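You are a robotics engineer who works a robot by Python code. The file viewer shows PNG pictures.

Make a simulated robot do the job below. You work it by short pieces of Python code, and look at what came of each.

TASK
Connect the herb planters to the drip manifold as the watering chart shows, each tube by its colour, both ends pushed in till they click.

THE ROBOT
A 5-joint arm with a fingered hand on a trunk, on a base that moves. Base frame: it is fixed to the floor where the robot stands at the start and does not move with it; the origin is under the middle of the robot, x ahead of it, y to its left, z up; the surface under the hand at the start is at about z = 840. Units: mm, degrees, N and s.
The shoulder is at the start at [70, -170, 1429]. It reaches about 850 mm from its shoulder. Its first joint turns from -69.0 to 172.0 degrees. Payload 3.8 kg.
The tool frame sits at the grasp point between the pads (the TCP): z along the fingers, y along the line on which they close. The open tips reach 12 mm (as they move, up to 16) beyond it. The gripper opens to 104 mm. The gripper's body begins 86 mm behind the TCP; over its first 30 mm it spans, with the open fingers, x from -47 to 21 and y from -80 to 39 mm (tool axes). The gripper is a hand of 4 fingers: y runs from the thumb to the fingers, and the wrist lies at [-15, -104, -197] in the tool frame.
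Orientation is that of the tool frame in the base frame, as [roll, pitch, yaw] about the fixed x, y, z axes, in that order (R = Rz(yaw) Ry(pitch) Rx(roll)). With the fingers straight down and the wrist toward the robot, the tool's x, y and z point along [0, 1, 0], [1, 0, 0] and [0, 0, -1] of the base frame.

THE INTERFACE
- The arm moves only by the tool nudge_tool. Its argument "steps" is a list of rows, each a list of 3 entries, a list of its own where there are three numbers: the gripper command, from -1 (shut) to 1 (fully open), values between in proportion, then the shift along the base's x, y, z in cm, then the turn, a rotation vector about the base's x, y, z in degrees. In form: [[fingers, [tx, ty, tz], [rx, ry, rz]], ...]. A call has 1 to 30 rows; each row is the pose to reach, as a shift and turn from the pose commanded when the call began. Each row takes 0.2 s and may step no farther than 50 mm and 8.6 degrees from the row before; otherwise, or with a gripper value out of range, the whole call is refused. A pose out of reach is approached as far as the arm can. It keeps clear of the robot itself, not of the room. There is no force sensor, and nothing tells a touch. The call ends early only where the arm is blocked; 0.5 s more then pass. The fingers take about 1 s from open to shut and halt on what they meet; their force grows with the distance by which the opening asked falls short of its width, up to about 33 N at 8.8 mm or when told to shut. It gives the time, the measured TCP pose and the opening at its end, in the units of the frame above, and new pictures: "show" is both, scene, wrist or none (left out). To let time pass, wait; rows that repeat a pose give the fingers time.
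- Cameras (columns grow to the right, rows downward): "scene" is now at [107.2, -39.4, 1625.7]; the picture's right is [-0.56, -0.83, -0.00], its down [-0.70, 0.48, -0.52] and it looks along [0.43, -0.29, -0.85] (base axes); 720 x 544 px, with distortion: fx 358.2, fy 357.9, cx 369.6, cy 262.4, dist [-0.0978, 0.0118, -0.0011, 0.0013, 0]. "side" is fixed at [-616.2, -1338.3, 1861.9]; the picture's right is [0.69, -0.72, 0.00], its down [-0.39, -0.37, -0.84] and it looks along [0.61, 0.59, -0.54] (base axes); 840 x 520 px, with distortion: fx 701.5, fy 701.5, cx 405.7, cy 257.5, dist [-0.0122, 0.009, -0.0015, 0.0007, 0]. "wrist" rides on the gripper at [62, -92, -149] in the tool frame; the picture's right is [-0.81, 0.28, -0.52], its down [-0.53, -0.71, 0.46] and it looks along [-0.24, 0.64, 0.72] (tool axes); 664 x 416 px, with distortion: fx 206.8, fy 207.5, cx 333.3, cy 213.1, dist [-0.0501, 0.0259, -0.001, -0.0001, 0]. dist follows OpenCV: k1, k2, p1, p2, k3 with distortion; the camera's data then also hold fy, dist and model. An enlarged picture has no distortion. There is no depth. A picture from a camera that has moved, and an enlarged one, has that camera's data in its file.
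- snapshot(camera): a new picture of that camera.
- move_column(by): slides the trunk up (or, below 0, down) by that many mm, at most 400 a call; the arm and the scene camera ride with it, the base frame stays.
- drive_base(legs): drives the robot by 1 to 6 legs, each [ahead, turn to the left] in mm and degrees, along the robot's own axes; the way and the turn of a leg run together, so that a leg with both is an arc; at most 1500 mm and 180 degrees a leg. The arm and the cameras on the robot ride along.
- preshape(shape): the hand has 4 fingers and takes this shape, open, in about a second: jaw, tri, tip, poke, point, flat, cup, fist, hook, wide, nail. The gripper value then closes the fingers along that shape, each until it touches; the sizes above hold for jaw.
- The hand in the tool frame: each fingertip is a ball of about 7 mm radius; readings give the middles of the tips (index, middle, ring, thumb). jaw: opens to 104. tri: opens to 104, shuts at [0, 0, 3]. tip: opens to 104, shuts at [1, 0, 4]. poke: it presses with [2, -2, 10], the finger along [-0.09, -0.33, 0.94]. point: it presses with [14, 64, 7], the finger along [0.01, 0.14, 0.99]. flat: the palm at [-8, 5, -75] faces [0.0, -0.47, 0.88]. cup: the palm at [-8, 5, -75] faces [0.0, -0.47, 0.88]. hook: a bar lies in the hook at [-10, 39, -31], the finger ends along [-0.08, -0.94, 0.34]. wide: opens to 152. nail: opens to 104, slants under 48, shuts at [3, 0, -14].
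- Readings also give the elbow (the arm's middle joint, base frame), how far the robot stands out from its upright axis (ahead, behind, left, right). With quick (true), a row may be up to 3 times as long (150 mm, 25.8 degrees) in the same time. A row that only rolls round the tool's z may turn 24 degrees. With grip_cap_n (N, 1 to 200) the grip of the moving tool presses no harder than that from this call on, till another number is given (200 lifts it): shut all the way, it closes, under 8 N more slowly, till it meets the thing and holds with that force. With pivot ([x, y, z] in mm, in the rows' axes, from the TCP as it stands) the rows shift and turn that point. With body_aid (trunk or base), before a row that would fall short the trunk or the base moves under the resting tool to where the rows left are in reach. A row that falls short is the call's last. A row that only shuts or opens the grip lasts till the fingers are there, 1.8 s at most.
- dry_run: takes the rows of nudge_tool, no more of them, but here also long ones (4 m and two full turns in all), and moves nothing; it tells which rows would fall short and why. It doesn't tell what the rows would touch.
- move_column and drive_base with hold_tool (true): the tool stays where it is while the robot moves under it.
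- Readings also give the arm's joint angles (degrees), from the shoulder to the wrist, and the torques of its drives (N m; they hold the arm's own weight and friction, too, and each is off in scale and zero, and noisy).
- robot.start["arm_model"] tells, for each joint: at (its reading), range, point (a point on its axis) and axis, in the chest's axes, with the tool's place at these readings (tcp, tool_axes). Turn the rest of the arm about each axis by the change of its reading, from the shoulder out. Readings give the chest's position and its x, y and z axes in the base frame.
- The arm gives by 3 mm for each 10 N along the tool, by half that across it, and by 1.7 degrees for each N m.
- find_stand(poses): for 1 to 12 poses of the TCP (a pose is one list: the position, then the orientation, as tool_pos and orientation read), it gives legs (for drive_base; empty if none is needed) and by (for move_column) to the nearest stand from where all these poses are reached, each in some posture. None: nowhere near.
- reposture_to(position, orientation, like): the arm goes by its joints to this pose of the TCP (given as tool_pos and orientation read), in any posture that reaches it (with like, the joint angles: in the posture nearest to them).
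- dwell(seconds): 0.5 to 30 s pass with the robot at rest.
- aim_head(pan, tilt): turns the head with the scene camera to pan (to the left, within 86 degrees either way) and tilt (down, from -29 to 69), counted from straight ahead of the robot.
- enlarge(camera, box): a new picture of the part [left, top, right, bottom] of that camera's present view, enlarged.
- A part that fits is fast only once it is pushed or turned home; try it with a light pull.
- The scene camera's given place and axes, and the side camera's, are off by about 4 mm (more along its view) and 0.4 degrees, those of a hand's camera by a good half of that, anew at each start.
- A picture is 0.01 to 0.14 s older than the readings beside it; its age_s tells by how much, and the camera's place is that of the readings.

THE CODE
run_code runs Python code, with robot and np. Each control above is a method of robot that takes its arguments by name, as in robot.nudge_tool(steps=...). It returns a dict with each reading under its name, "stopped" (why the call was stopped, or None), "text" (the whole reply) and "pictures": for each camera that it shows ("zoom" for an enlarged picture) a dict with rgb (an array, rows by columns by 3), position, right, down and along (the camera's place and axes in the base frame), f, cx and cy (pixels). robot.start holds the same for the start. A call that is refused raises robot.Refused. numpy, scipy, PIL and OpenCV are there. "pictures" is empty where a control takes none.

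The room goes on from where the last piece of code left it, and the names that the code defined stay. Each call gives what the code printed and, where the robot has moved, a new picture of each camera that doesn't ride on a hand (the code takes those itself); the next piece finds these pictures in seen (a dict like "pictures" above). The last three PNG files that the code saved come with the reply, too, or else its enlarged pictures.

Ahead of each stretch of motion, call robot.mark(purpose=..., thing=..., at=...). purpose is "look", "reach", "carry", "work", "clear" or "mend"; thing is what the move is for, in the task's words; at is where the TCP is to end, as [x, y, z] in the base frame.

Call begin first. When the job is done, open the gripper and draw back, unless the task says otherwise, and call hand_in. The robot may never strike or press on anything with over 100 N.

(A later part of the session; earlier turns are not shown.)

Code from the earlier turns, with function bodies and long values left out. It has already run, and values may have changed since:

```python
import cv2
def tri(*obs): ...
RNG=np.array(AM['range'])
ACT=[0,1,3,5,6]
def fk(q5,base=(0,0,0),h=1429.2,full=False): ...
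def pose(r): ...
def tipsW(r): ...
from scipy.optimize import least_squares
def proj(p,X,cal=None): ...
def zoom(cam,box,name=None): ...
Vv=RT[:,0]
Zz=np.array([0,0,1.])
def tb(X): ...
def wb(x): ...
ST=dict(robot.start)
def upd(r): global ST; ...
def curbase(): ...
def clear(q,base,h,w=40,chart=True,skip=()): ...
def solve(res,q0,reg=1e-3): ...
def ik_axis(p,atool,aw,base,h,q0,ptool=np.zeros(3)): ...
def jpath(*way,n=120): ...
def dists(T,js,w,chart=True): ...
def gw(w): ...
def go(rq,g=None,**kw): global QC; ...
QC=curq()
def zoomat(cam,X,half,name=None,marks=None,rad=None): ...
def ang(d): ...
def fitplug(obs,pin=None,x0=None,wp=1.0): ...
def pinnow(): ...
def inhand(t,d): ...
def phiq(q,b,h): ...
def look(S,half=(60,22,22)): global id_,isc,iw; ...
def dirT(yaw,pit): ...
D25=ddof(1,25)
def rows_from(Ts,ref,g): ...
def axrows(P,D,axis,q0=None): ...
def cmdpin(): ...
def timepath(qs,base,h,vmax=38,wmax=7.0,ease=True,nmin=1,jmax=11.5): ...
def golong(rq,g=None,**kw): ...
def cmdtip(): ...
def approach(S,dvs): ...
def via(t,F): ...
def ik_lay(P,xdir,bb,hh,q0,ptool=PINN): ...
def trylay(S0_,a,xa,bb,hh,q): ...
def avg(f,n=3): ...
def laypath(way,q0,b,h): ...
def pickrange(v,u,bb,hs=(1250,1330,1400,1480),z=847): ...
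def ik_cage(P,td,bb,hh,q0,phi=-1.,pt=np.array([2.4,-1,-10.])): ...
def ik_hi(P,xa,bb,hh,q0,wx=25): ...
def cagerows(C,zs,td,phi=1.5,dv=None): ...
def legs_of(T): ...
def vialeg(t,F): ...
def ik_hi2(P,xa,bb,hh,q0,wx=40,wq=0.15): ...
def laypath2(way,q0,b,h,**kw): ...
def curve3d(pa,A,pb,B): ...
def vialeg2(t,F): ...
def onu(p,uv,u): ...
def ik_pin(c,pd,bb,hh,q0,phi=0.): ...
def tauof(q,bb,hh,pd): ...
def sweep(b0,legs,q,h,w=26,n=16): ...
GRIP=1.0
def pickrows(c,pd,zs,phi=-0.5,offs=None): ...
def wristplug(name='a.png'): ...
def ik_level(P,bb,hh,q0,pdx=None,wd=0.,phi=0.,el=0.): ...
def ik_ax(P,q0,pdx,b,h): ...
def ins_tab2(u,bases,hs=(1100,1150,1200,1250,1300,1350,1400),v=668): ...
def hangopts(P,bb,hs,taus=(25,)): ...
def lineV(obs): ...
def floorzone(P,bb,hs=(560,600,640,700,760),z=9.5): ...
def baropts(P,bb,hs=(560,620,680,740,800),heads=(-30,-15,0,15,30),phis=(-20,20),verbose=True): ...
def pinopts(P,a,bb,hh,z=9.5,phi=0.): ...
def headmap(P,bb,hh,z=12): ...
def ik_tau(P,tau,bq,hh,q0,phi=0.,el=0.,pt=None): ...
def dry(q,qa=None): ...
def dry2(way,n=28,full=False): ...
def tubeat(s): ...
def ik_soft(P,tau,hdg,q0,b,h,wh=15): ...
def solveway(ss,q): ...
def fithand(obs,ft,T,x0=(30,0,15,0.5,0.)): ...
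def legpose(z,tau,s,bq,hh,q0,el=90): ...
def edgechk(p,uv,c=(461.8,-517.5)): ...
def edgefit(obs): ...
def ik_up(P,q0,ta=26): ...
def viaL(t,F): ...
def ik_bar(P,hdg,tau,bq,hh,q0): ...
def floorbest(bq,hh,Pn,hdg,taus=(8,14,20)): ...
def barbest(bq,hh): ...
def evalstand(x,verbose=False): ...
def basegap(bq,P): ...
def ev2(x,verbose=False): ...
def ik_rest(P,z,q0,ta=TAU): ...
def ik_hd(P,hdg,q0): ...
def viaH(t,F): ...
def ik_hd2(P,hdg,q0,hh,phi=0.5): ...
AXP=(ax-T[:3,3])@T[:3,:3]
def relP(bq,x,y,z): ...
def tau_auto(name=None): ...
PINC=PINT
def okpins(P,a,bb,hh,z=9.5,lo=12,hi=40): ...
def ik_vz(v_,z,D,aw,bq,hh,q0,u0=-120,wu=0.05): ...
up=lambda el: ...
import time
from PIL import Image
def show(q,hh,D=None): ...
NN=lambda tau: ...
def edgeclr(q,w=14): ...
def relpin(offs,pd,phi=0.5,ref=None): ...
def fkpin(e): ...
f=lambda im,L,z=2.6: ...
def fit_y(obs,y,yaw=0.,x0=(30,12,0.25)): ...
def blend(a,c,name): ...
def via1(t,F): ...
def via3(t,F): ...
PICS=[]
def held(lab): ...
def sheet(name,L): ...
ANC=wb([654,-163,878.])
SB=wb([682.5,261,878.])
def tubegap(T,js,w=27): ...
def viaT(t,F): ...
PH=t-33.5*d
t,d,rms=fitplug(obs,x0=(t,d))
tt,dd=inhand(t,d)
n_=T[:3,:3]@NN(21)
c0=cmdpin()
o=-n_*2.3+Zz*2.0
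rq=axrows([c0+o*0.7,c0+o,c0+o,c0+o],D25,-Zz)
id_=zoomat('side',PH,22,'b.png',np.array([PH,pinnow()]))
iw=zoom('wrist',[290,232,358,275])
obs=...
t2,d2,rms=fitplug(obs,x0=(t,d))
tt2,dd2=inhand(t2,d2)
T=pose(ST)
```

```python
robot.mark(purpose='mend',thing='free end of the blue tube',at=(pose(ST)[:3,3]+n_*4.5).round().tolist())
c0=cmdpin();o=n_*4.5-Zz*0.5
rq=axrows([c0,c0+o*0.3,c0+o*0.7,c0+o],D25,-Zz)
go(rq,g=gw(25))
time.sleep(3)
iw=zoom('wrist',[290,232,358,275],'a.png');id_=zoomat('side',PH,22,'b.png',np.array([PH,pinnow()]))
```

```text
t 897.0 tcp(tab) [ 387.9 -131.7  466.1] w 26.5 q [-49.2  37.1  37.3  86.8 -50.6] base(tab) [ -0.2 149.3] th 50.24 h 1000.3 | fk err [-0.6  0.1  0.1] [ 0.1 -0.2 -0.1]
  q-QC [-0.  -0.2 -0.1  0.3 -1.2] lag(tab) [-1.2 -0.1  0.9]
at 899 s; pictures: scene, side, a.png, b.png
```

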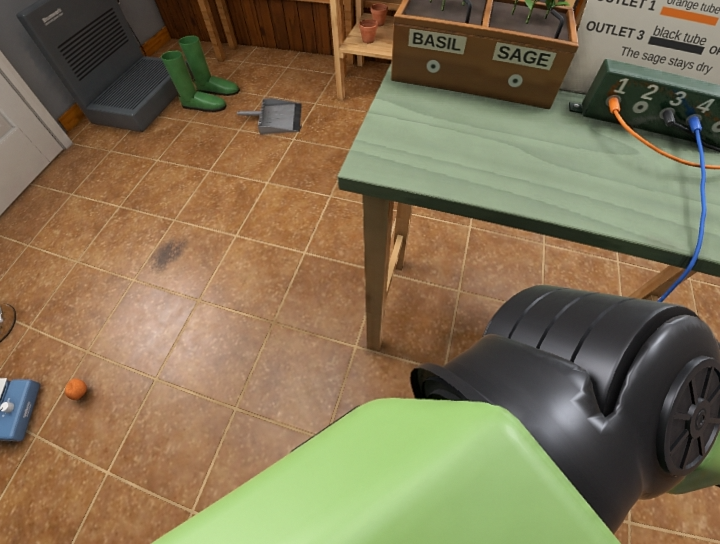

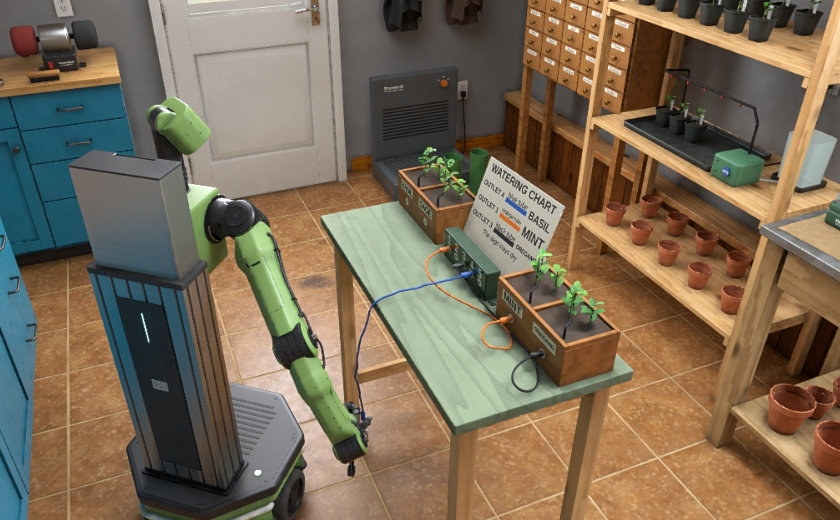

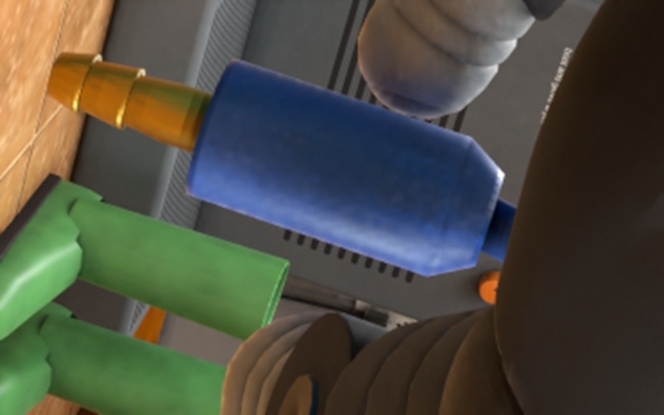

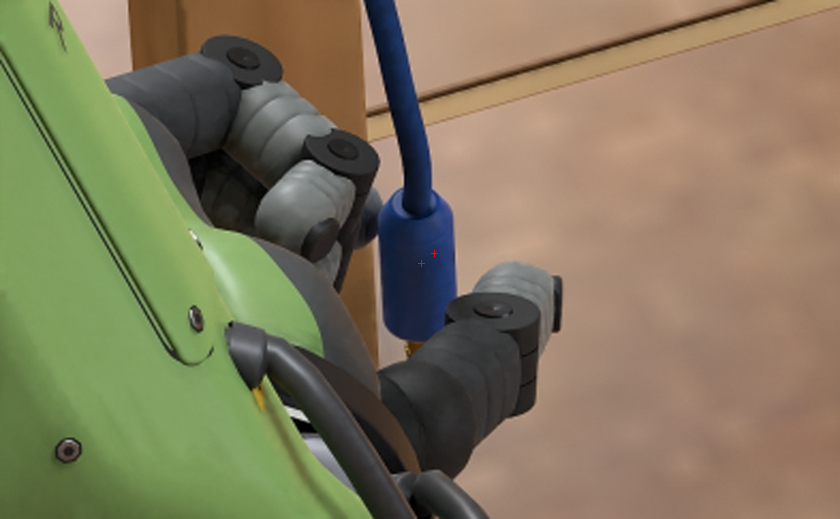

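```python
obs=[(iw,'tip',(51,77)),(iw,'front',(205,123)),(iw,'side',(234,60)),(iw,'side',(470,137)),(iw,'side',(189,192)),(iw,'side',(424,276)),(id_,'rear',(419,202)),(id_,'side',(379,235)),(id_,'side',(383,315)),(id_,'side',(454,230)),(id_,'side',(457,290))]
t,d,rms=fitplug(obs,x0=(t,d));print(tb(t),tb(d).round(3),rms)
tt,dd=inhand(t,d);print(ST['fingertips'])
```

```text
[ 385.3 -136.9  431.3] [-0.1 -0.2 -1. ] 0.45962711353303026
tip in tool [33.7 -2.7 10. ] tau 16.1 yaw -5.7 grip behind tip 34.6 axis off pinch [ 0.9  0.8 -2.9]
[[0.3, 20.5, 3.8], [-8.2, -2.6, -46.6], [-24.8, -6.9, -54.9], [-0.9, -20.6, 2.9]]
at 899 s; pictures: none, as the robot has not moved
```

```python
T=pose(ST)
for i,n in enumerate('xyz'): print(n,(proj(id_,PH+T[:3,i])-proj(id_,PH)).round(1),(proj(iw,PH+T[:3,i])-proj(iw,PH)).round(1))
print('tips px',proj(id_,tipsW(ST)).round(),proj(iw,tipsW(ST)[[0,3]]).round())
# mid-body point (30 behind the tip) from the two pictures
mw=np.array([205,123])+(np.array([486,222])-np.array([205,123]))*(14/28.0)
X,r_=tri((iw,mw),(id_,(418,270)));print(r_,'in tool',((X-T[:3,3])@T[:3,:3]).round(1))
im=((id_['rgb']/255.)**0.7*255).astype(np.uint8)[130:400,280:600];im=cv2.resize(im,None,fx=2.5,fy=2.5,interpolation=cv2.INTER_CUBIC)
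for u_ in proj(id_,tipsW(ST)[[0,3]]): cv2.circle(im,(int((u_[0]-280)*2.5),int((u_[1]-130)*2.5)),int(7*5.5*2.5),(255,0,0),1)
Image.fromarray(im).save('a.png')
```

```text
x [-1.2  5.1] [-8.9 -5.3]
y [-4.4 -2.3] [ 3.1 -9.1]
z [ 3.3 -1.3] [-5.6  3.5]
tips px [[346. 209.]
 [288. 285.]
 [299. 220.]
 [524. 298.]] [[450.  33.]
 [339. 414.]]
[0.9, 0.9] in tool [4.9 2.7 5.4]
at 899 s; pictures: a.png
```

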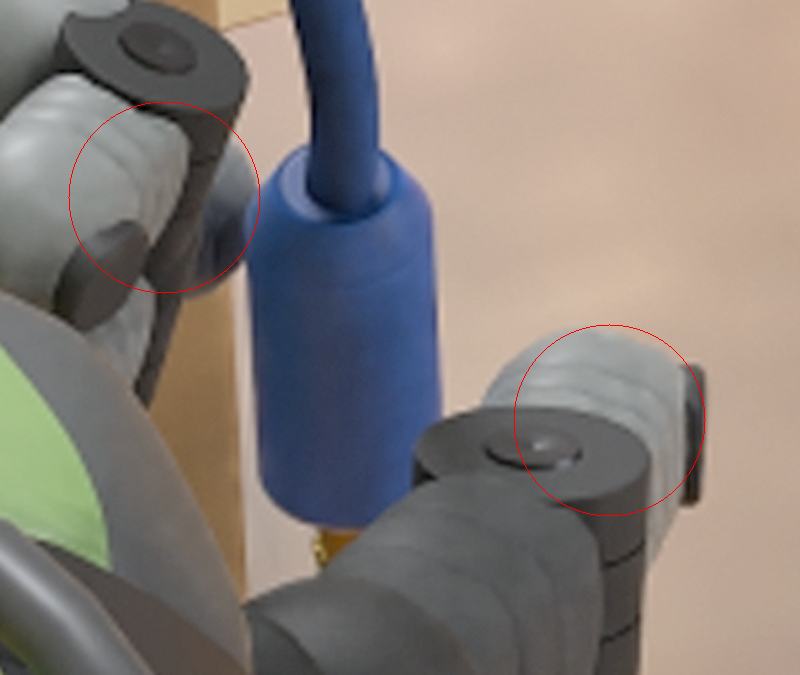

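```python
c0=cmdpin();o=T[:3,1]*3.2+Zz*-0.8
robot.mark(purpose='reach',thing='free end of the blue tube',at=(pose(ST)[:3,3]+o).round().tolist())
rq=axrows([c0+o*0.7,c0+o,c0+o,c0+o],D25,-Zz)
go(rq,g=[GRIP,GRIP,GRIP,-1],grip_cap_n=6)
held('A');sheet('a.png',[PICS[2],PICS[-1]])
id_=zoomat('side',PH,22,'b.png',np.array([PH,pinnow()]))
```

```text
t 901.0 tcp(tab) [ 384.5 -129.9  463.3] w 8.5 q [-49.5  36.9  38.3  86.  -50.8] base(tab) [ -0.2 149.3] th 50.24 h 1000.3 | fk err [1.2 0.4 1.3] [0. 0. 0.]
  q-QC [ 0.  -0.2 -0.1  0.2 -1.1] lag(tab) [-1.4  0.   0.1]
A sep 23.6 8.5 [1.5, 9.1, 3.6] [0.1, -14.5, 3.0]
at 901 s; pictures: scene, side, a.png, b.png
```

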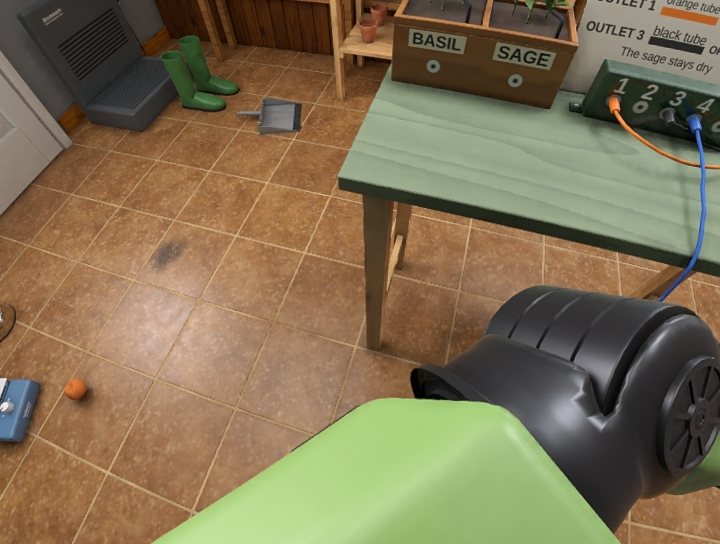

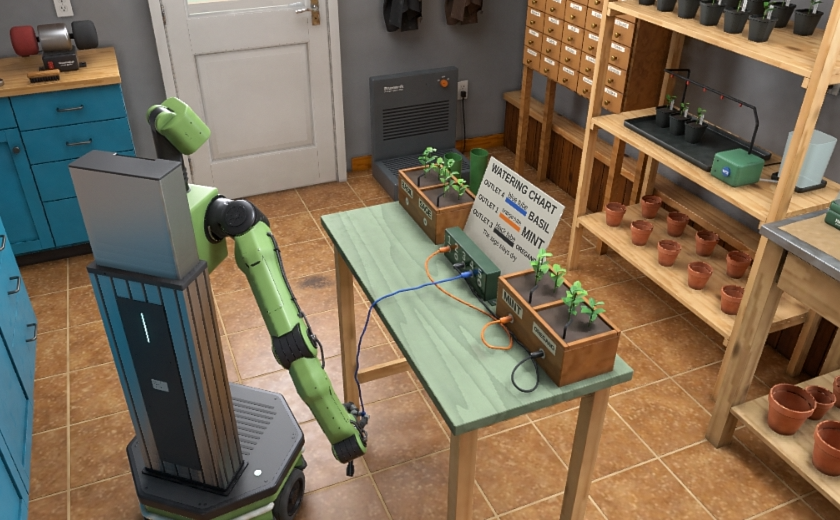

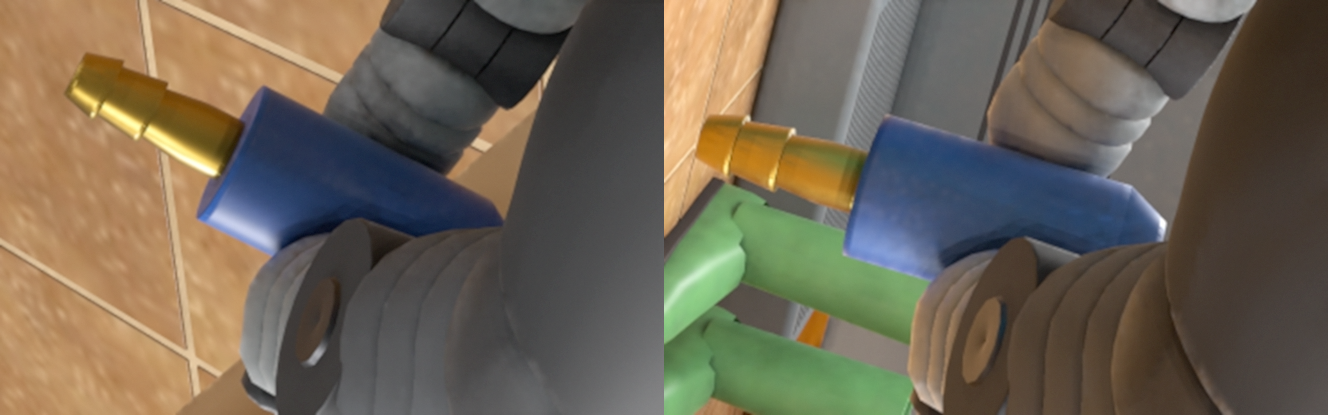

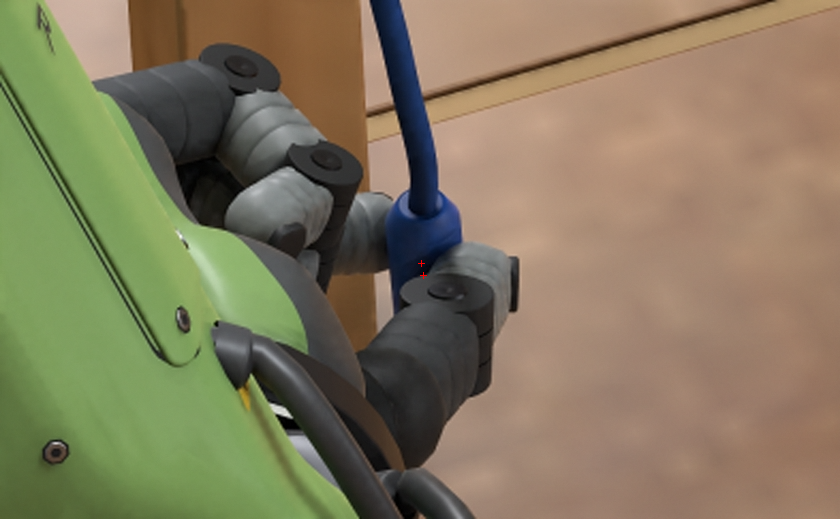

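```python
b,h=curbase();bq=b;hA=1205;hC=1365
DD=D25.copy();TT=PINC+np.array([0,-1,0])+33.5*DD
qpre,e=ik_axis(SB-Vv*26+Zz*1,DD,Vv,b,hC,[10,24,88,-95,150],TT);print(qpre.round(),e)
def ikp(P,hd,q0,hh=hC):
    def res(x):
        T=fk(x,b,hh);p=tb(T[:3,3]);return np.r_[p-P,0.15*(x-qpre),3*max(0,10-x[1]),3*max(0,x[4]-163),60*(T[:3,:3]@DD-dirT(hd,0))]
    return solve(res,q0)[0]
qo=ikp(np.array([615,415,897]),25,qpre);show(qo,hC)
def tubedir(p):
    # where the tube heads from the hand: the anchor, or the table's edge while the hand is lower than the top
    A=tb(ANC)
    if p[2]<850 and p[0]<433:
        s=(433-p[0]+(843-p[2]))/((433-p[0])+(843-p[2])+221);E=np.array([433,p[1]+(A[1]-p[1])*s*0.8,843.]);return E-p,np.linalg.norm(E-p)+np.linalg.norm(A-E)
    return A-p,np.linalg.norm(A-p)
NA,NC=16,9
def unpack(x):
    Q=x.reshape(-1,5);return np.vstack([QC,Q[:NA]]),np.vstack([Q[NA-1:],qo])
lo=RNG[ACT,0]+5;hi=RNG[ACT,1]-6;lo[1]=10;lo[2]=32;hi[2]=135
def cost(x):
    A,C=unpack(x);r=[]
    for Q,hh,st in ((A,hA,0),(C,hC,1)):
        F=[fk(q,b,hh,True) for q in Q];p=np.array([T[:3,3] for T,_ in F]);Rm=np.array([T[:3,:3].ravel() for T,_ in F])
        r+=[0.8*np.diff(p,axis=0).ravel(),2*np.diff(Q,axis=0).ravel(),100*np.diff(Rm,axis=0).ravel(),20*np.maximum(np.maximum(lo-Q,Q-hi),0).ravel(),1.5*np.diff(Q,2,axis=0).ravel()]
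        for i,(T,js) in enumerate(F):
            ti=i/(len(F)-1);dv,L=tubedir(tb(T[:3,3]));e=(wb(dv)/np.linalg.norm(dv))@T[:3,:3]
            r.append(3*np.maximum(45-dists(T,js,14),0).max(0))
            r.append([0.5*max(0,(430 if st==0 else 450)-L)*min(1,ti*3+st),2*max(0,L-570-(15 if st else 0)),200*max(0,(0.4-0.5*ti if st==0 else -0.15)-e[2]),200*max(0,e@DD-0.35)])
    r.append(3*np.maximum(42-edgeclr(A[-1]),0)*(tb(fk(A[-1],b,hA)[:3,3])[2]<900))
    return np.concatenate([np.ravel(x_) for x_ in r])
qm0=np.array([-25,15,125,-70,120.])
x0=np.vstack([np.linspace(QC,qm0,NA+1)[1:],np.linspace(qm0,qo,NC+2)[1:-1]]).ravel()
s=least_squares(cost,x0,max_nfev=30);A,C=unpack(s.x);print(s.cost)
for Q,hh in ((A,hA),(C,hC)):
    for q in Q:
        T=fk(q,b,hh);dv,L=tubedir(tb(T[:3,3]));print('L%4.0f e'%L,((wb(dv)/np.linalg.norm(dv))@T[:3,:3]).round(1),end=' ');show(q,hh)
```

```text
[  9.  24.  90. -96. 150.] 7.32073368743196e-07
[ 22  14  79 -85 127] pin [616. 418. 895.] el 0 hdg 24 phi -34 tab 48 min 48 base 714 floor 881
46181.46739943196
L 405 e [-0.9 -0.2 -0.2] [-50  37  38  86 -50] pin [ 390. -128.  667.] el -90 hdg 63 phi 0 tab 94 min 94 base 434 floor 648
L 415 e [-0.9 -0.4  0.2] [-53  31  44  93 -60] pin [328. -98. 690.] el -80 hdg 51 phi 3 tab 149 min 149 base 413 floor 637
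L 427 e [-0.8 -0.5  0.3] [-55  28  51  92 -63] pin [305. -67. 701.] el -75 hdg 57 phi 6 tab 158 min 158 base 396 floor 631
L 438 e [-0.8 -0.5  0.3] [-57  26  59  89 -62] pin [294. -34. 707.] el -72 hdg 65 phi 10 tab 163 min 163 base 384 floor 629
L 449 e [-0.8 -0.5  0.3] [-58  25  67  84 -61] pin [288.  -1. 713.] el -70 hdg 74 phi 13 tab 164 min 164 base 380 floor 631
L 461 e [-0.8 -0.5  0.2] [-59  23  75  78 -58] pin [284.  33. 721.] el -68 hdg 82 phi 17 tab 164 min 164 base 383 floor 637
L 473 e [-0.8 -0.5  0.2] [-60  21  83  71 -56] pin [282.  66. 729.] el -67 hdg 89 phi 20 tab 163 min 163 base 391 floor 646
L 484 e [-0.8 -0.5  0.2] [-61  19  90  65 -53] pin [282.  98. 739.] el -65 hdg 95 phi 23 tab 159 min 159 base 404 floor 659
L 495 e [-0.8 -0.5  0.1] [-61  17  97  57 -50] pin [284. 129. 750.] el -63 hdg 101 phi 27 tab 153 min 153 base 419 floor 674
L 505 e [-0.8 -0.5  0.1] [-61  15 104  49 -46] pin [288. 158. 762.] el -60 hdg 107 phi 30 tab 146 min 146 base 438 floor 693
L 515 e [-0.8 -0.5  0.1] [-60  13 111  41 -42] pin [294. 186. 775.] el -57 hdg 113 phi 32 tab 136 min 136 base 459 floor 714
L 523 e [-0.9 -0.5  0. ] [-59  12 117  32 -37] pin [303. 212. 788.] el -54 hdg 117 phi 35 tab 126 min 126 base 482 floor 737
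L 531 e [-0.9 -0.5  0. ] [-57  11 123  22 -32] pin [313. 236. 801.] el -50 hdg 121 phi 37 tab 115 min 115 base 506 floor 761
L 539 e [-0.9 -0.5 -0. ] [-55  10 127  12 -26] pin [325. 259. 813.] el -46 hdg 125 phi 39 tab 103 min 103 base 530 floor 785
L 548 e [-0.9 -0.5 -0.1] [-51  10 131   2 -19] pin [338. 281. 823.] el -41 hdg 128 phi 40 tab 91 min 91 base 554 floor 808
L 556 e [-0.9 -0.4 -0.1] [-46  11 134  -8 -12] pin [352. 301. 830.] el -36 hdg 129 phi 40 tab 76 min 76 base 568 floor 816
L 562 e [-0.9 -0.4 -0.2] [-40  12 135 -18  -3] pin [368. 319. 832.] el -30 hdg 130 phi 38 tab 58 min 58 base 573 floor 818
L 572 e [-0.8 -0.6  0. ] [-40  12 135 -18  -3] pin [368. 319. 992.] el -30 hdg 130 phi 38 tab 154 min 154 base 730 floor 978
L 569 e [-0.9 -0.5 -0. ] [-33  15 133 -30   9] pin [394. 334. 980.] el -24 hdg 130 phi 33 tab 135 min 135 base 724 floor 967
L 563 e [-0.9 -0.4 -0.1] [-26  17 131 -41  21] pin [423. 343. 971.] el -18 hdg 127 phi 27 tab 120 min 120 base 721 floor 959
L 555 e [-1.  -0.3 -0.1] [-18  19 128 -52  33] pin [454. 348. 964.] el -13 hdg 120 phi 20 tab 113 min 113 base 723 floor 953
L 546 e [-1.  -0.1 -0.1] [-12  20 124 -63  44] pin [484. 351. 959.] el -10 hdg 111 phi 13 tab 109 min 109 base 727 floor 949
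L 539 e [-1.   0.1 -0.2] [ -4  20 119 -73  54] pin [513. 353. 954.] el -7 hdg 100 phi 5 tab 107 min 107 base 728 floor 947
L 532 e [-1.   0.2 -0.2] [  3  20 113 -83  64] pin [541. 354. 951.] el -7 hdg 88 phi -2 tab 106 min 97 base 731 floor 945
L 529 e [-0.9  0.4 -0.2] [  9  20 106 -90  74] pin [565. 356. 948.] el -7 hdg 75 phi -9 tab 100 min 72 base 739 floor 940
L 532 e [-0.7  0.6 -0.3] [ 15  19  98 -95  88] pin [586. 363. 941.] el -7 hdg 61 phi -16 tab 92 min 52 base 749 floor 931
L 548 e [-0.5  0.8 -0.4] [ 20  17  89 -94 105] pin [601. 383. 924.] el -5 hdg 44 phi -23 tab 77 min 44 base 747 floor 912
L 580 e [-0.1  0.8 -0.6] [ 22  14  79 -85 127] pin [616. 418. 895.] el 0 hdg 24 phi -34 tab 48 min 48 base 714 floor 881
at 901 s; pictures: none, as the robot has not moved
```

```python
rA=timepath(jpath(*A),b,hA,vmax=40,wmax=7.5)
R=[qo,ikp(np.array([580,385,888]),15,qo),ikp(np.array([562,325,886]),5,qpre),ikp(np.array([580,272,885]),0,qpre),qpre]
rC=timepath(jpath(*C),b,hC,vmax=40,wmax=7.5)
rR=timepath(jpath(*R),b,hC,vmax=30,wmax=7)
print(len(rA),len(rC),len(rR))
for q in rR: show(q,hC)
print([min(v[0] for v in clear(QC,b,hh,w=14).values()) for hh in (1000,1100,1205)],[min(v[0] for v in clear(A[-1],b,hh,w=14).values()) for hh in np.arange(hA,hC+1,32)])
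for nm,Q in (('A',rA),('A+C',np.vstack([rA[::2],rC[1::2],rR[1::2]]))):
    d=robot.dry_run(steps=rows_from([fk(x,b,h) for x in Q[:30]],fk(QC,b,h),[GRIP]*len(Q[:30])));print(nm,len(Q),d['text'][:200])
```

```text
17 23 9
[ 19  13  82 -86 131] pin [605. 410. 892.] el 0 hdg 21 phi -35 tab 43 min 43 base 704 floor 878
[ 15  13  88 -88 137] pin [587. 394. 888.] el 0 hdg 16 phi -37 tab 37 min 37 base 688 floor 873
[ 11  14  94 -90 144] pin [570. 370. 887.] el 0 hdg 11 phi -38 tab 34 min 34 base 677 floor 872
[  7  16  98 -92 148] pin [564. 342. 887.] el 0 hdg 7 phi -37 tab 32 min 32 base 673 floor 872
[  6  18  99 -95 151] pin [567. 313. 882.] el -1 hdg 3 phi -34 tab 28 min 28 base 670 floor 868
[  5  20  98 -97 153] pin [576. 285. 881.] el -1 hdg 1 phi -31 tab 28 min 28 base 674 floor 868
[  6  23  96 -98 153] pin [595. 264. 883.] el 0 hdg -0 phi -28 tab 31 min 31 base 684 floor 871
[  8  24  92 -97 151] pin [615. 258. 880.] el 0 hdg -0 phi -26 tab 28 min 28 base 690 floor 868
[  9  24  90 -96 150] pin [623. 260. 879.] el -0 hdg -0 phi -26 tab 27 min 27 base 693 floor 867
[158, 131, 94] [58, 66, 79, 100, 126, 154]
A 17 every row is in reach
fingertips at the last pose, as now bent (base frame): [[470.0, 153.0, 635.0], [434.0, 126.0, 670.0], [436.0, 108.0, 678.0], [456.0, 139.0, 621.0]]
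A+C 24 every row is in reach
fingertips at the last pose, as now bent (base frame): [[662.0, -17.0, 511.0], [630.0, -12.0, 558.0], [614.0, -1.0, 561.0], [669.0, 3.0, 522.0]]
at 901 s; pictures: scene, side
```

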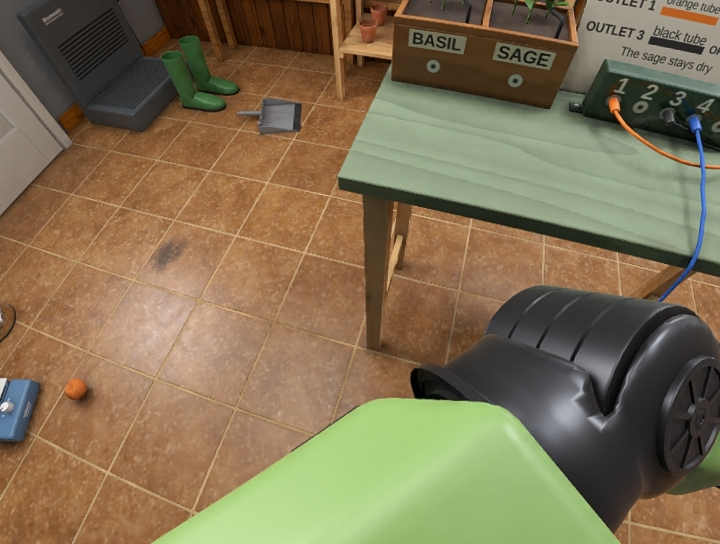

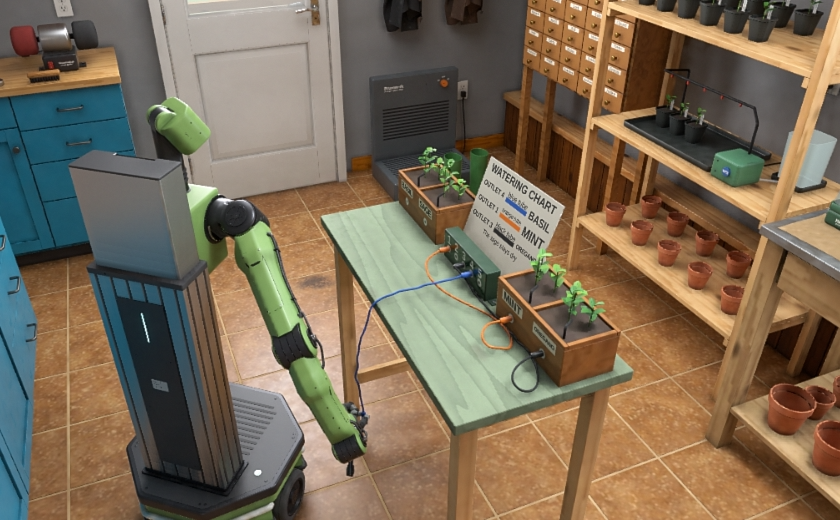

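```python
robot.mark(purpose='carry',thing='blue tube plug to the basil planter',at=fk(qpre,b,hC)[:3,3].round().tolist())
n0=len(PICS)
upd(robot.move_column(by=hA-curbase()[1]));ok=held('col')
if ok:
    go(rA,grip_cap_n=11);ok=held('A')
sheet('a.png',PICS[n0-1:])
```

```text
col sep 23.9 4.7 [0.9, 9.4, 5.1] [0.1, -14.5, 3.0]
t 907.7 tcp(tab) [367.9 315.9 834.9] w 4.7 q [-40.5  11.  135.  -17.4  -4.5] base(tab) [ -0.9 149.3] th 50.24 h 1205.0 | fk err [-1.8  2.   0.4] [ 0.  -0.1 -0.2]
  q-QC [-0.3 -0.5 -0.1  0.5 -1.4] lag(tab) [-0.8 -0.8 -0.6]
A sep 20.4 4.7 [1.3, 7.4, 4.1] [-0.7, -13.0, 3.0]
at 908 s; pictures: scene, side, a.png
```

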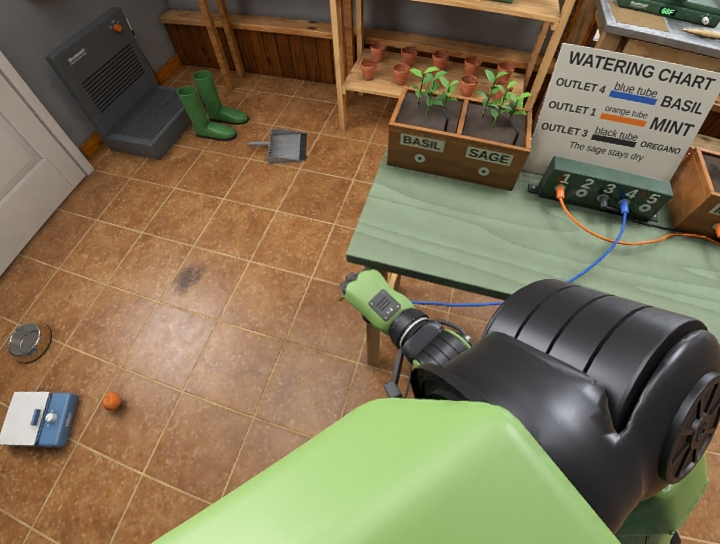

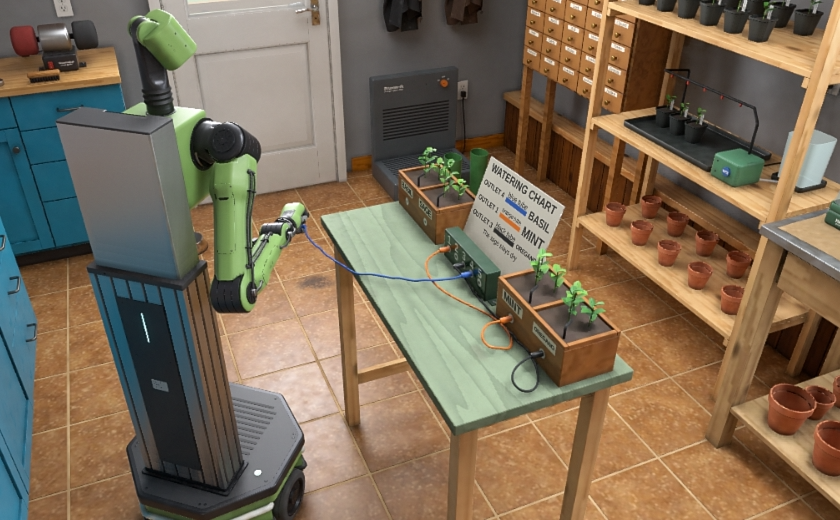

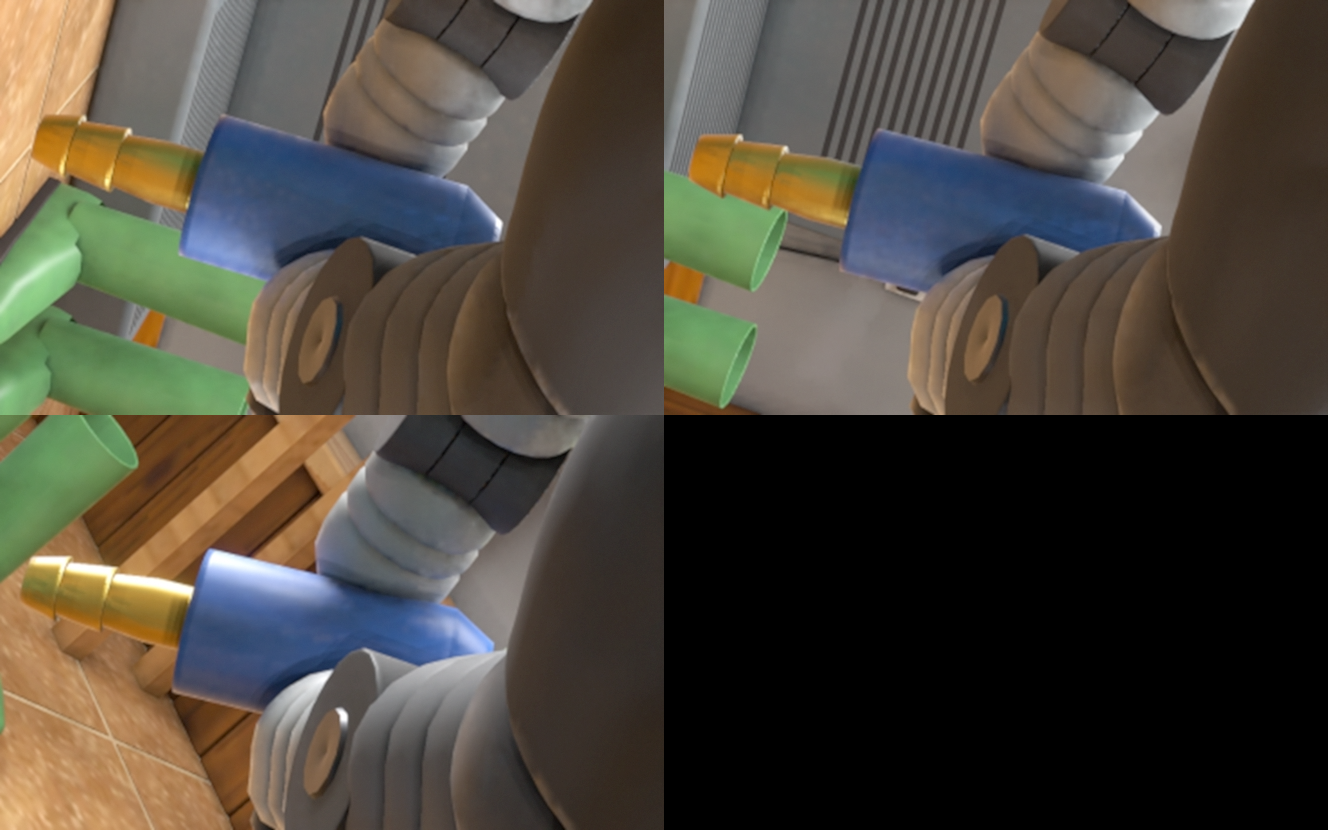

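```python
n0=len(PICS)
upd(robot.move_column(by=hC-curbase()[1]));ok=held('col')
if ok:
    rq=timepath(np.vstack([jpath(*C),jpath(*R)[1:]]),b,hC,vmax=34,wmax=7.5);print(len(rq))
    if len(rq)>30: rq=timepath(np.vstack([jpath(*C),jpath(*R)[1:]]),b,hC,vmax=42,wmax=8.0,jmax=13);print(len(rq))
    golong(rq);ok=held('pre')
    look(SB)
```

```text
col sep 20.4 4.6 [1.3, 7.4, 4.1] [-0.7, -13.0, 3.0]
29
t 916.8 tcp(tab) [620.3 256.2 879.3] w 5.4 q [  9.2  24.2  90.  -96.4 149.4] base(tab) [  0.7 150.4] th 50.24 h 1362.6 | fk err [0.8 1.6 0.4] [-0. -0.  0.]
  q-QC [-0.1  0.1  0.4 -0.6 -0.7] lag(tab) [-1.3 -0.9  1.2]
pre sep 21.8 5.4 [2.1, 8.8, 4.3] [-0.7, -13.0, 3.0]
pred tip/socket px  wrist [[412.0, 228.0], [257.0, 184.0]] side [[356.0, 279.0], [479.0, 248.0]] scene [[351.0, 326.0], [374.0, 218.0]]
at 917 s; pictures: scene, side, a.png, b.png, c.png
```

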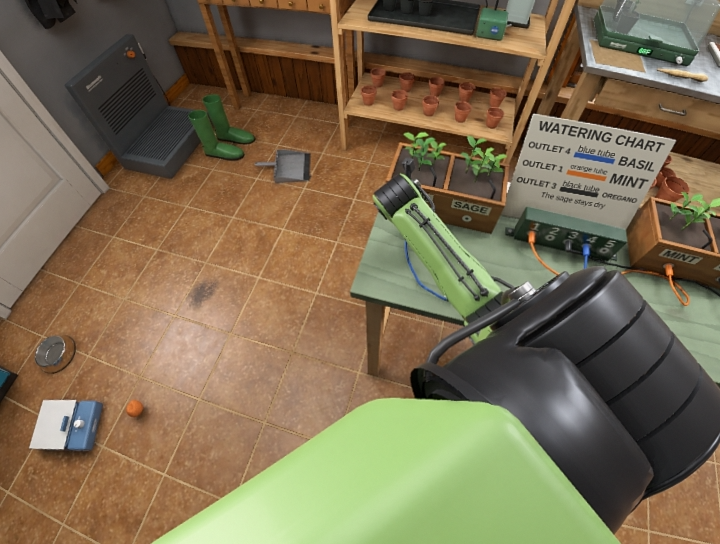

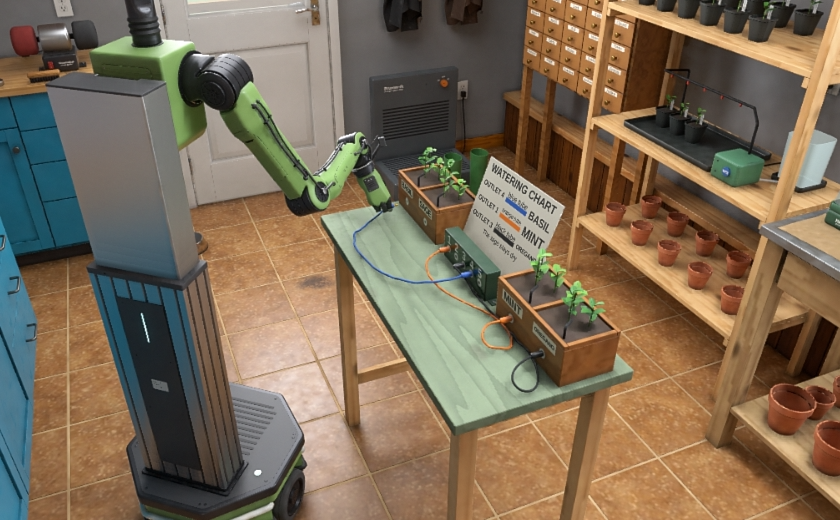

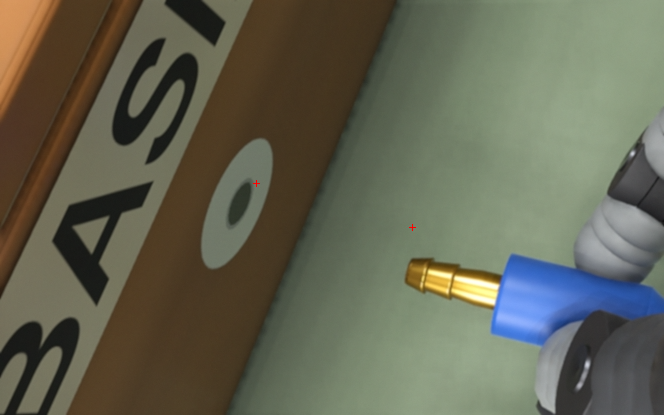

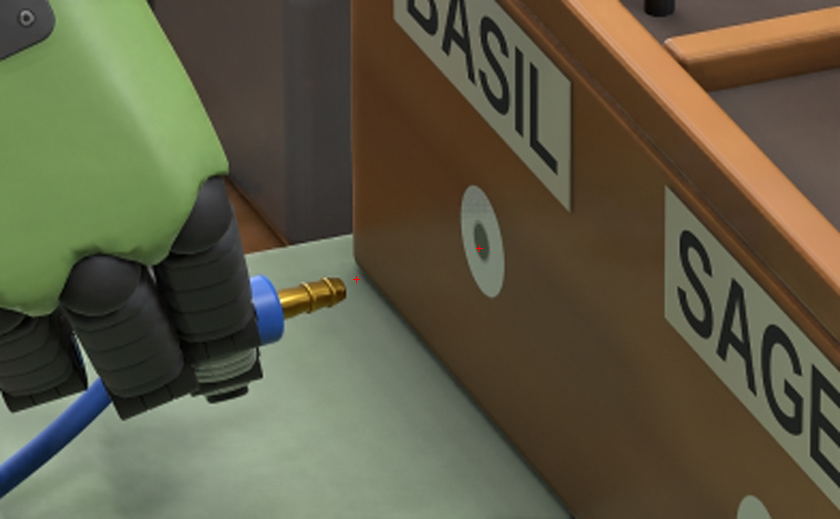

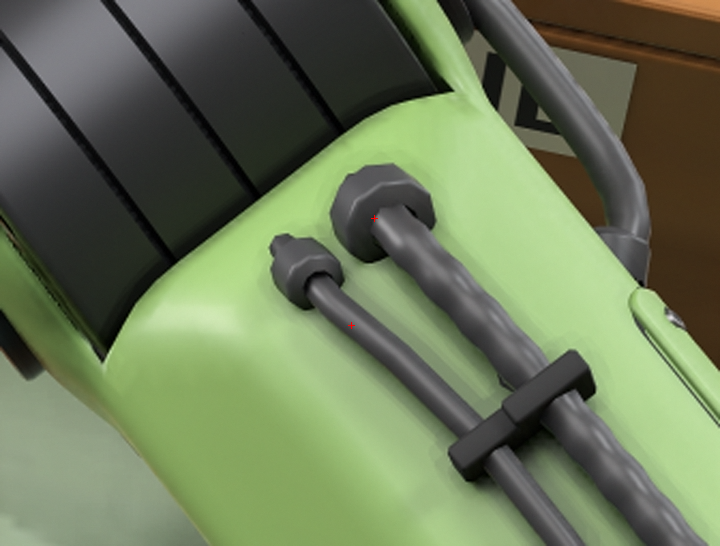

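```python
Sx,r_=tri((iw,(238,203)),(id_,(482,242)));Tx,r2=tri((iw,(408,272)),(id_,(343,288)))
print(tb(Sx),r_,tb(Tx),r2,'diff',tb(Sx-Tx))
obs=[(iw,'tip',(408,272)),(iw,'front',(502,293)),(iw,'side',(513,254)),(iw,'side',(575,267)),(iw,'side',(492,333)),(iw,'side',(540,344)),(id_,'tip',(343,288)),(id_,'front',(271,308)),(id_,'side',(257,275)),(id_,'side',(266,344))]
t,d,rms=fitplug(obs,x0=(Tx,Vv));print(tb(t),ang(d),np.degrees(np.arcsin(d[2])),rms)
tt,dd=inhand(t,d)
```

```text
[684.6 264.8 877. ] [0.1, 0.1] [655.4 266.3 872.1] [0.4, 0.4] diff [29.2 -1.4  4.9]
[655.4 266.3 872.1] 5.862948228691495 0.6616287495404876 0.20590831472539278
tip in tool [27.5 -5.8 24.4] tau 26.4 yaw -5.2 grip behind tip 33.4 axis off pinch [-3.  -0.7  6. ]
at 917 s; pictures: none, as the robot has not moved
```

```python
sheet('a.png',[PICS[2],PICS[n0-3],PICS[n0],PICS[-1]])
print(proj(id_,tipsW(ST)).round())
im=((id_['rgb']/255.)**0.7*255).astype(np.uint8)[220:460,80:400];im=cv2.resize(im,None,fx=2.5,fy=2.5,interpolation=cv2.INTER_CUBIC)
for u_ in proj(id_,tipsW(ST)[[0,3]]): cv2.circle(im,(int((u_[0]-80)*2.5),int((u_[1]-220)*2.5)),int(7*5.0*2.5),(255,0,0),1)
Image.fromarray(im).save('b.png')
```

```text
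[[223. 352.]
 [ 66. 178.]
 [-28. 182.]
 [170. 269.]]
at 917 s; pictures: a.png, b.png
```

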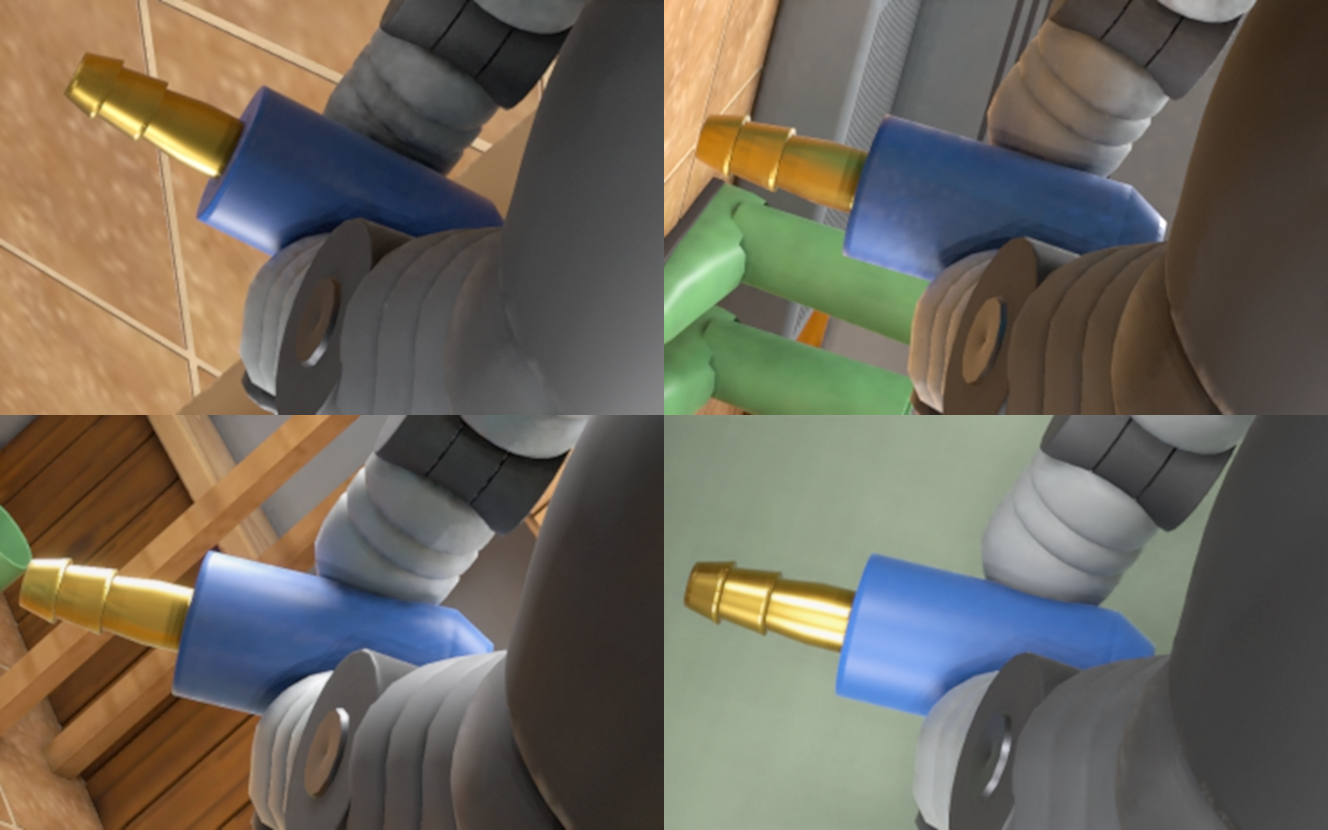

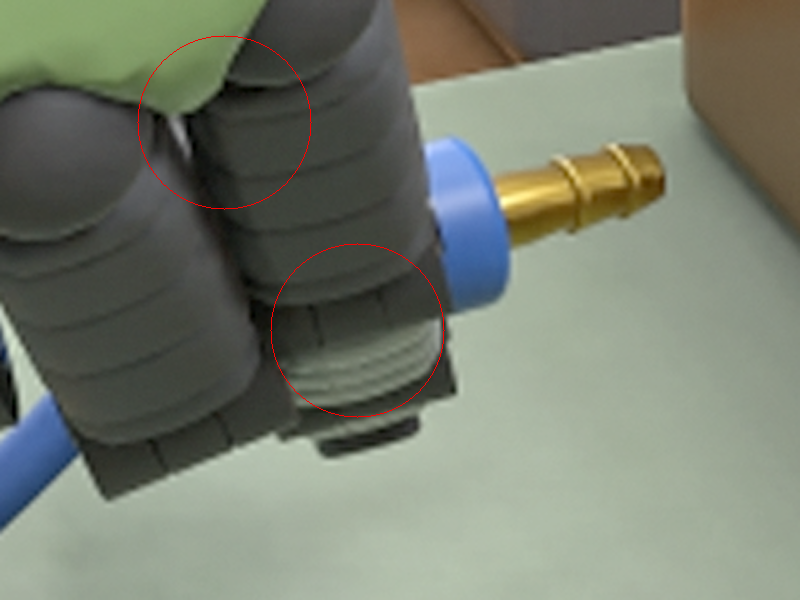

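```python
TT,DD=tt,dd
robot.mark(purpose='work',thing='blue tube plug into the basil planter',at=(Sx-Vv*18+Zz*8).round().tolist())
rq=approach(Sx,(-24,-16,-8,-4.5,-4));b,h=curbase();print(rq[-1].round(),phiq(rq[-1],b,h),clear(rq[-1],b,h,w=14)['plL'],clear(rq[-1],b,h,w=14)['table'])
go(rq)
look(Sx,half=(40,22,22));held('mouth')
```

```text
[ 15.  24.  83. -97. 152.] -25.129632038613767 (26, 7) (30, 7)
t 917.8 tcp(tab) [644.1 259.1 885.5] w 5.4 q [ 14.8  24.5  83.4 -97.6 151.5] base(tab) [  1.  150.6] th 50.24 h 1362.6 | fk err [1.9 1.  0.8] [ 0.  -0.1 -0. ]
  q-QC [-0.2  0.1  0.7 -0.4 -0.7] lag(tab) [-1.  -0.2  2.2]
pred tip/socket px  wrist [[351.0, 218.0], [314.0, 198.0]] side [[411.0, 256.0], [436.0, 258.0]] scene [[360.0, 282.0], [371.0, 268.0]]
mouth sep 21.8 5.4 [2.1, 8.8, 4.3] [-0.7, -13.0, 3.0]
at 918 s; pictures: scene, side, a.png, b.png, c.png
```

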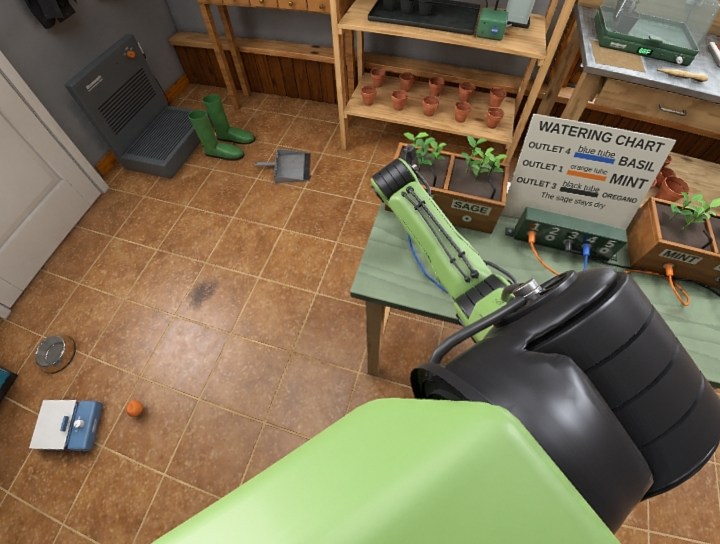

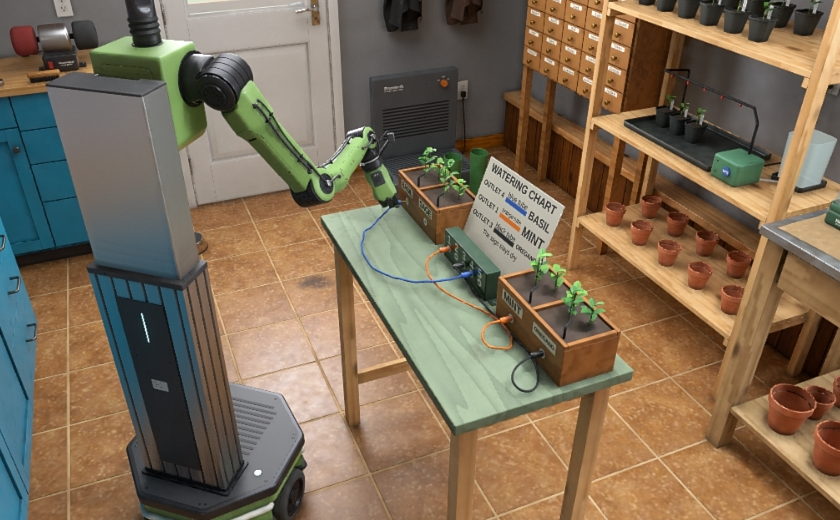

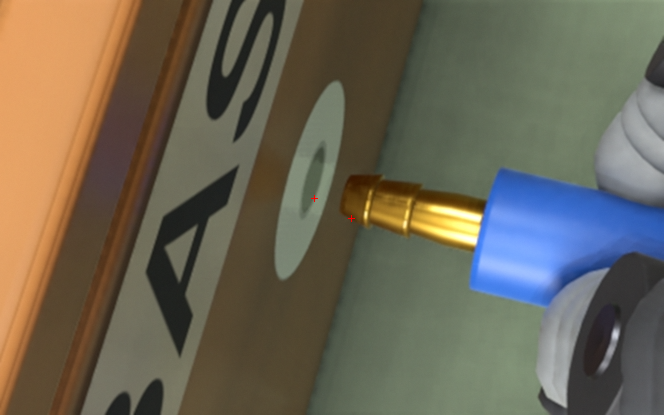

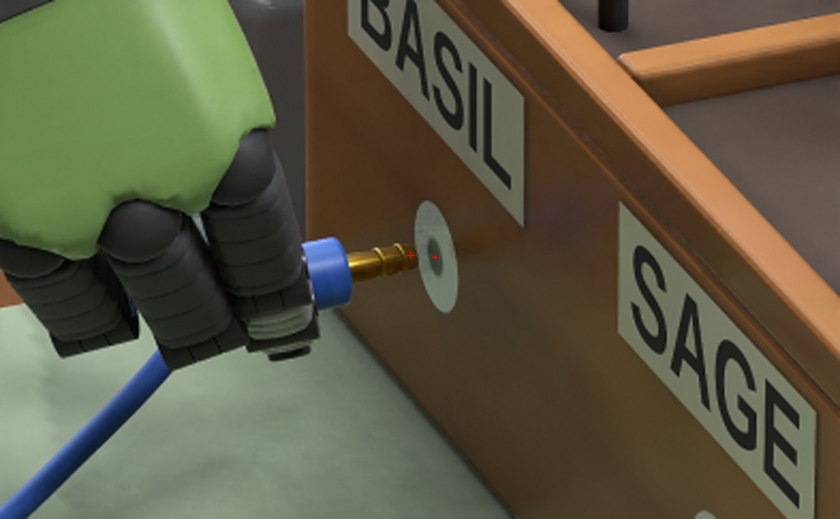

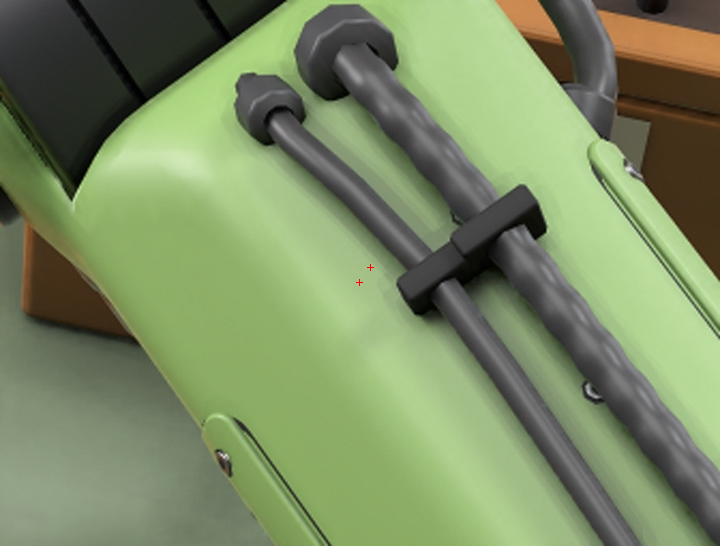

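```python
Sx,r_=tri((iw,(311,181)),(id_,(436,256)));Tx,r2=tri((iw,(345,195)),(id_,(414,255)))
print(tb(Sx),r_,tb(Tx),r2,'diff',tb(Sx-Tx))
obs=[(iw,'tip',(345,195)),(iw,'front',(485,227)),(iw,'side',(500,169)),(iw,'side',(597,189)),(iw,'side',(471,288)),(iw,'side',(545,305)),(id_,'tip',(414,255)),(id_,'front',(339,270)),(id_,'side',(325,237)),(id_,'side',(335,306))]
t,d,rms=fitplug(obs,x0=(Tx,Vv));print(tb(t),ang(d),np.degrees(np.arcsin(d[2])),rms)
tt,dd=inhand(t,d)
sheet('a.png',PICS[-2:])
```

```text
[684.6 263.3 878.3] [0.6, 0.6] [680.4 264.  879. ] [0.6, 0.6] diff [ 4.3 -0.7 -0.8]
[680.4 264.1 879. ] 1.1171209335584278 -0.5262354384613598 0.3282164280398001
tip in tool [28.9 -4.6 23. ] tau 26.9 yaw -5.3 grip behind tip 34.0 axis off pinch [-2.   0.7  4. ]
at 918 s; pictures: a.png
```

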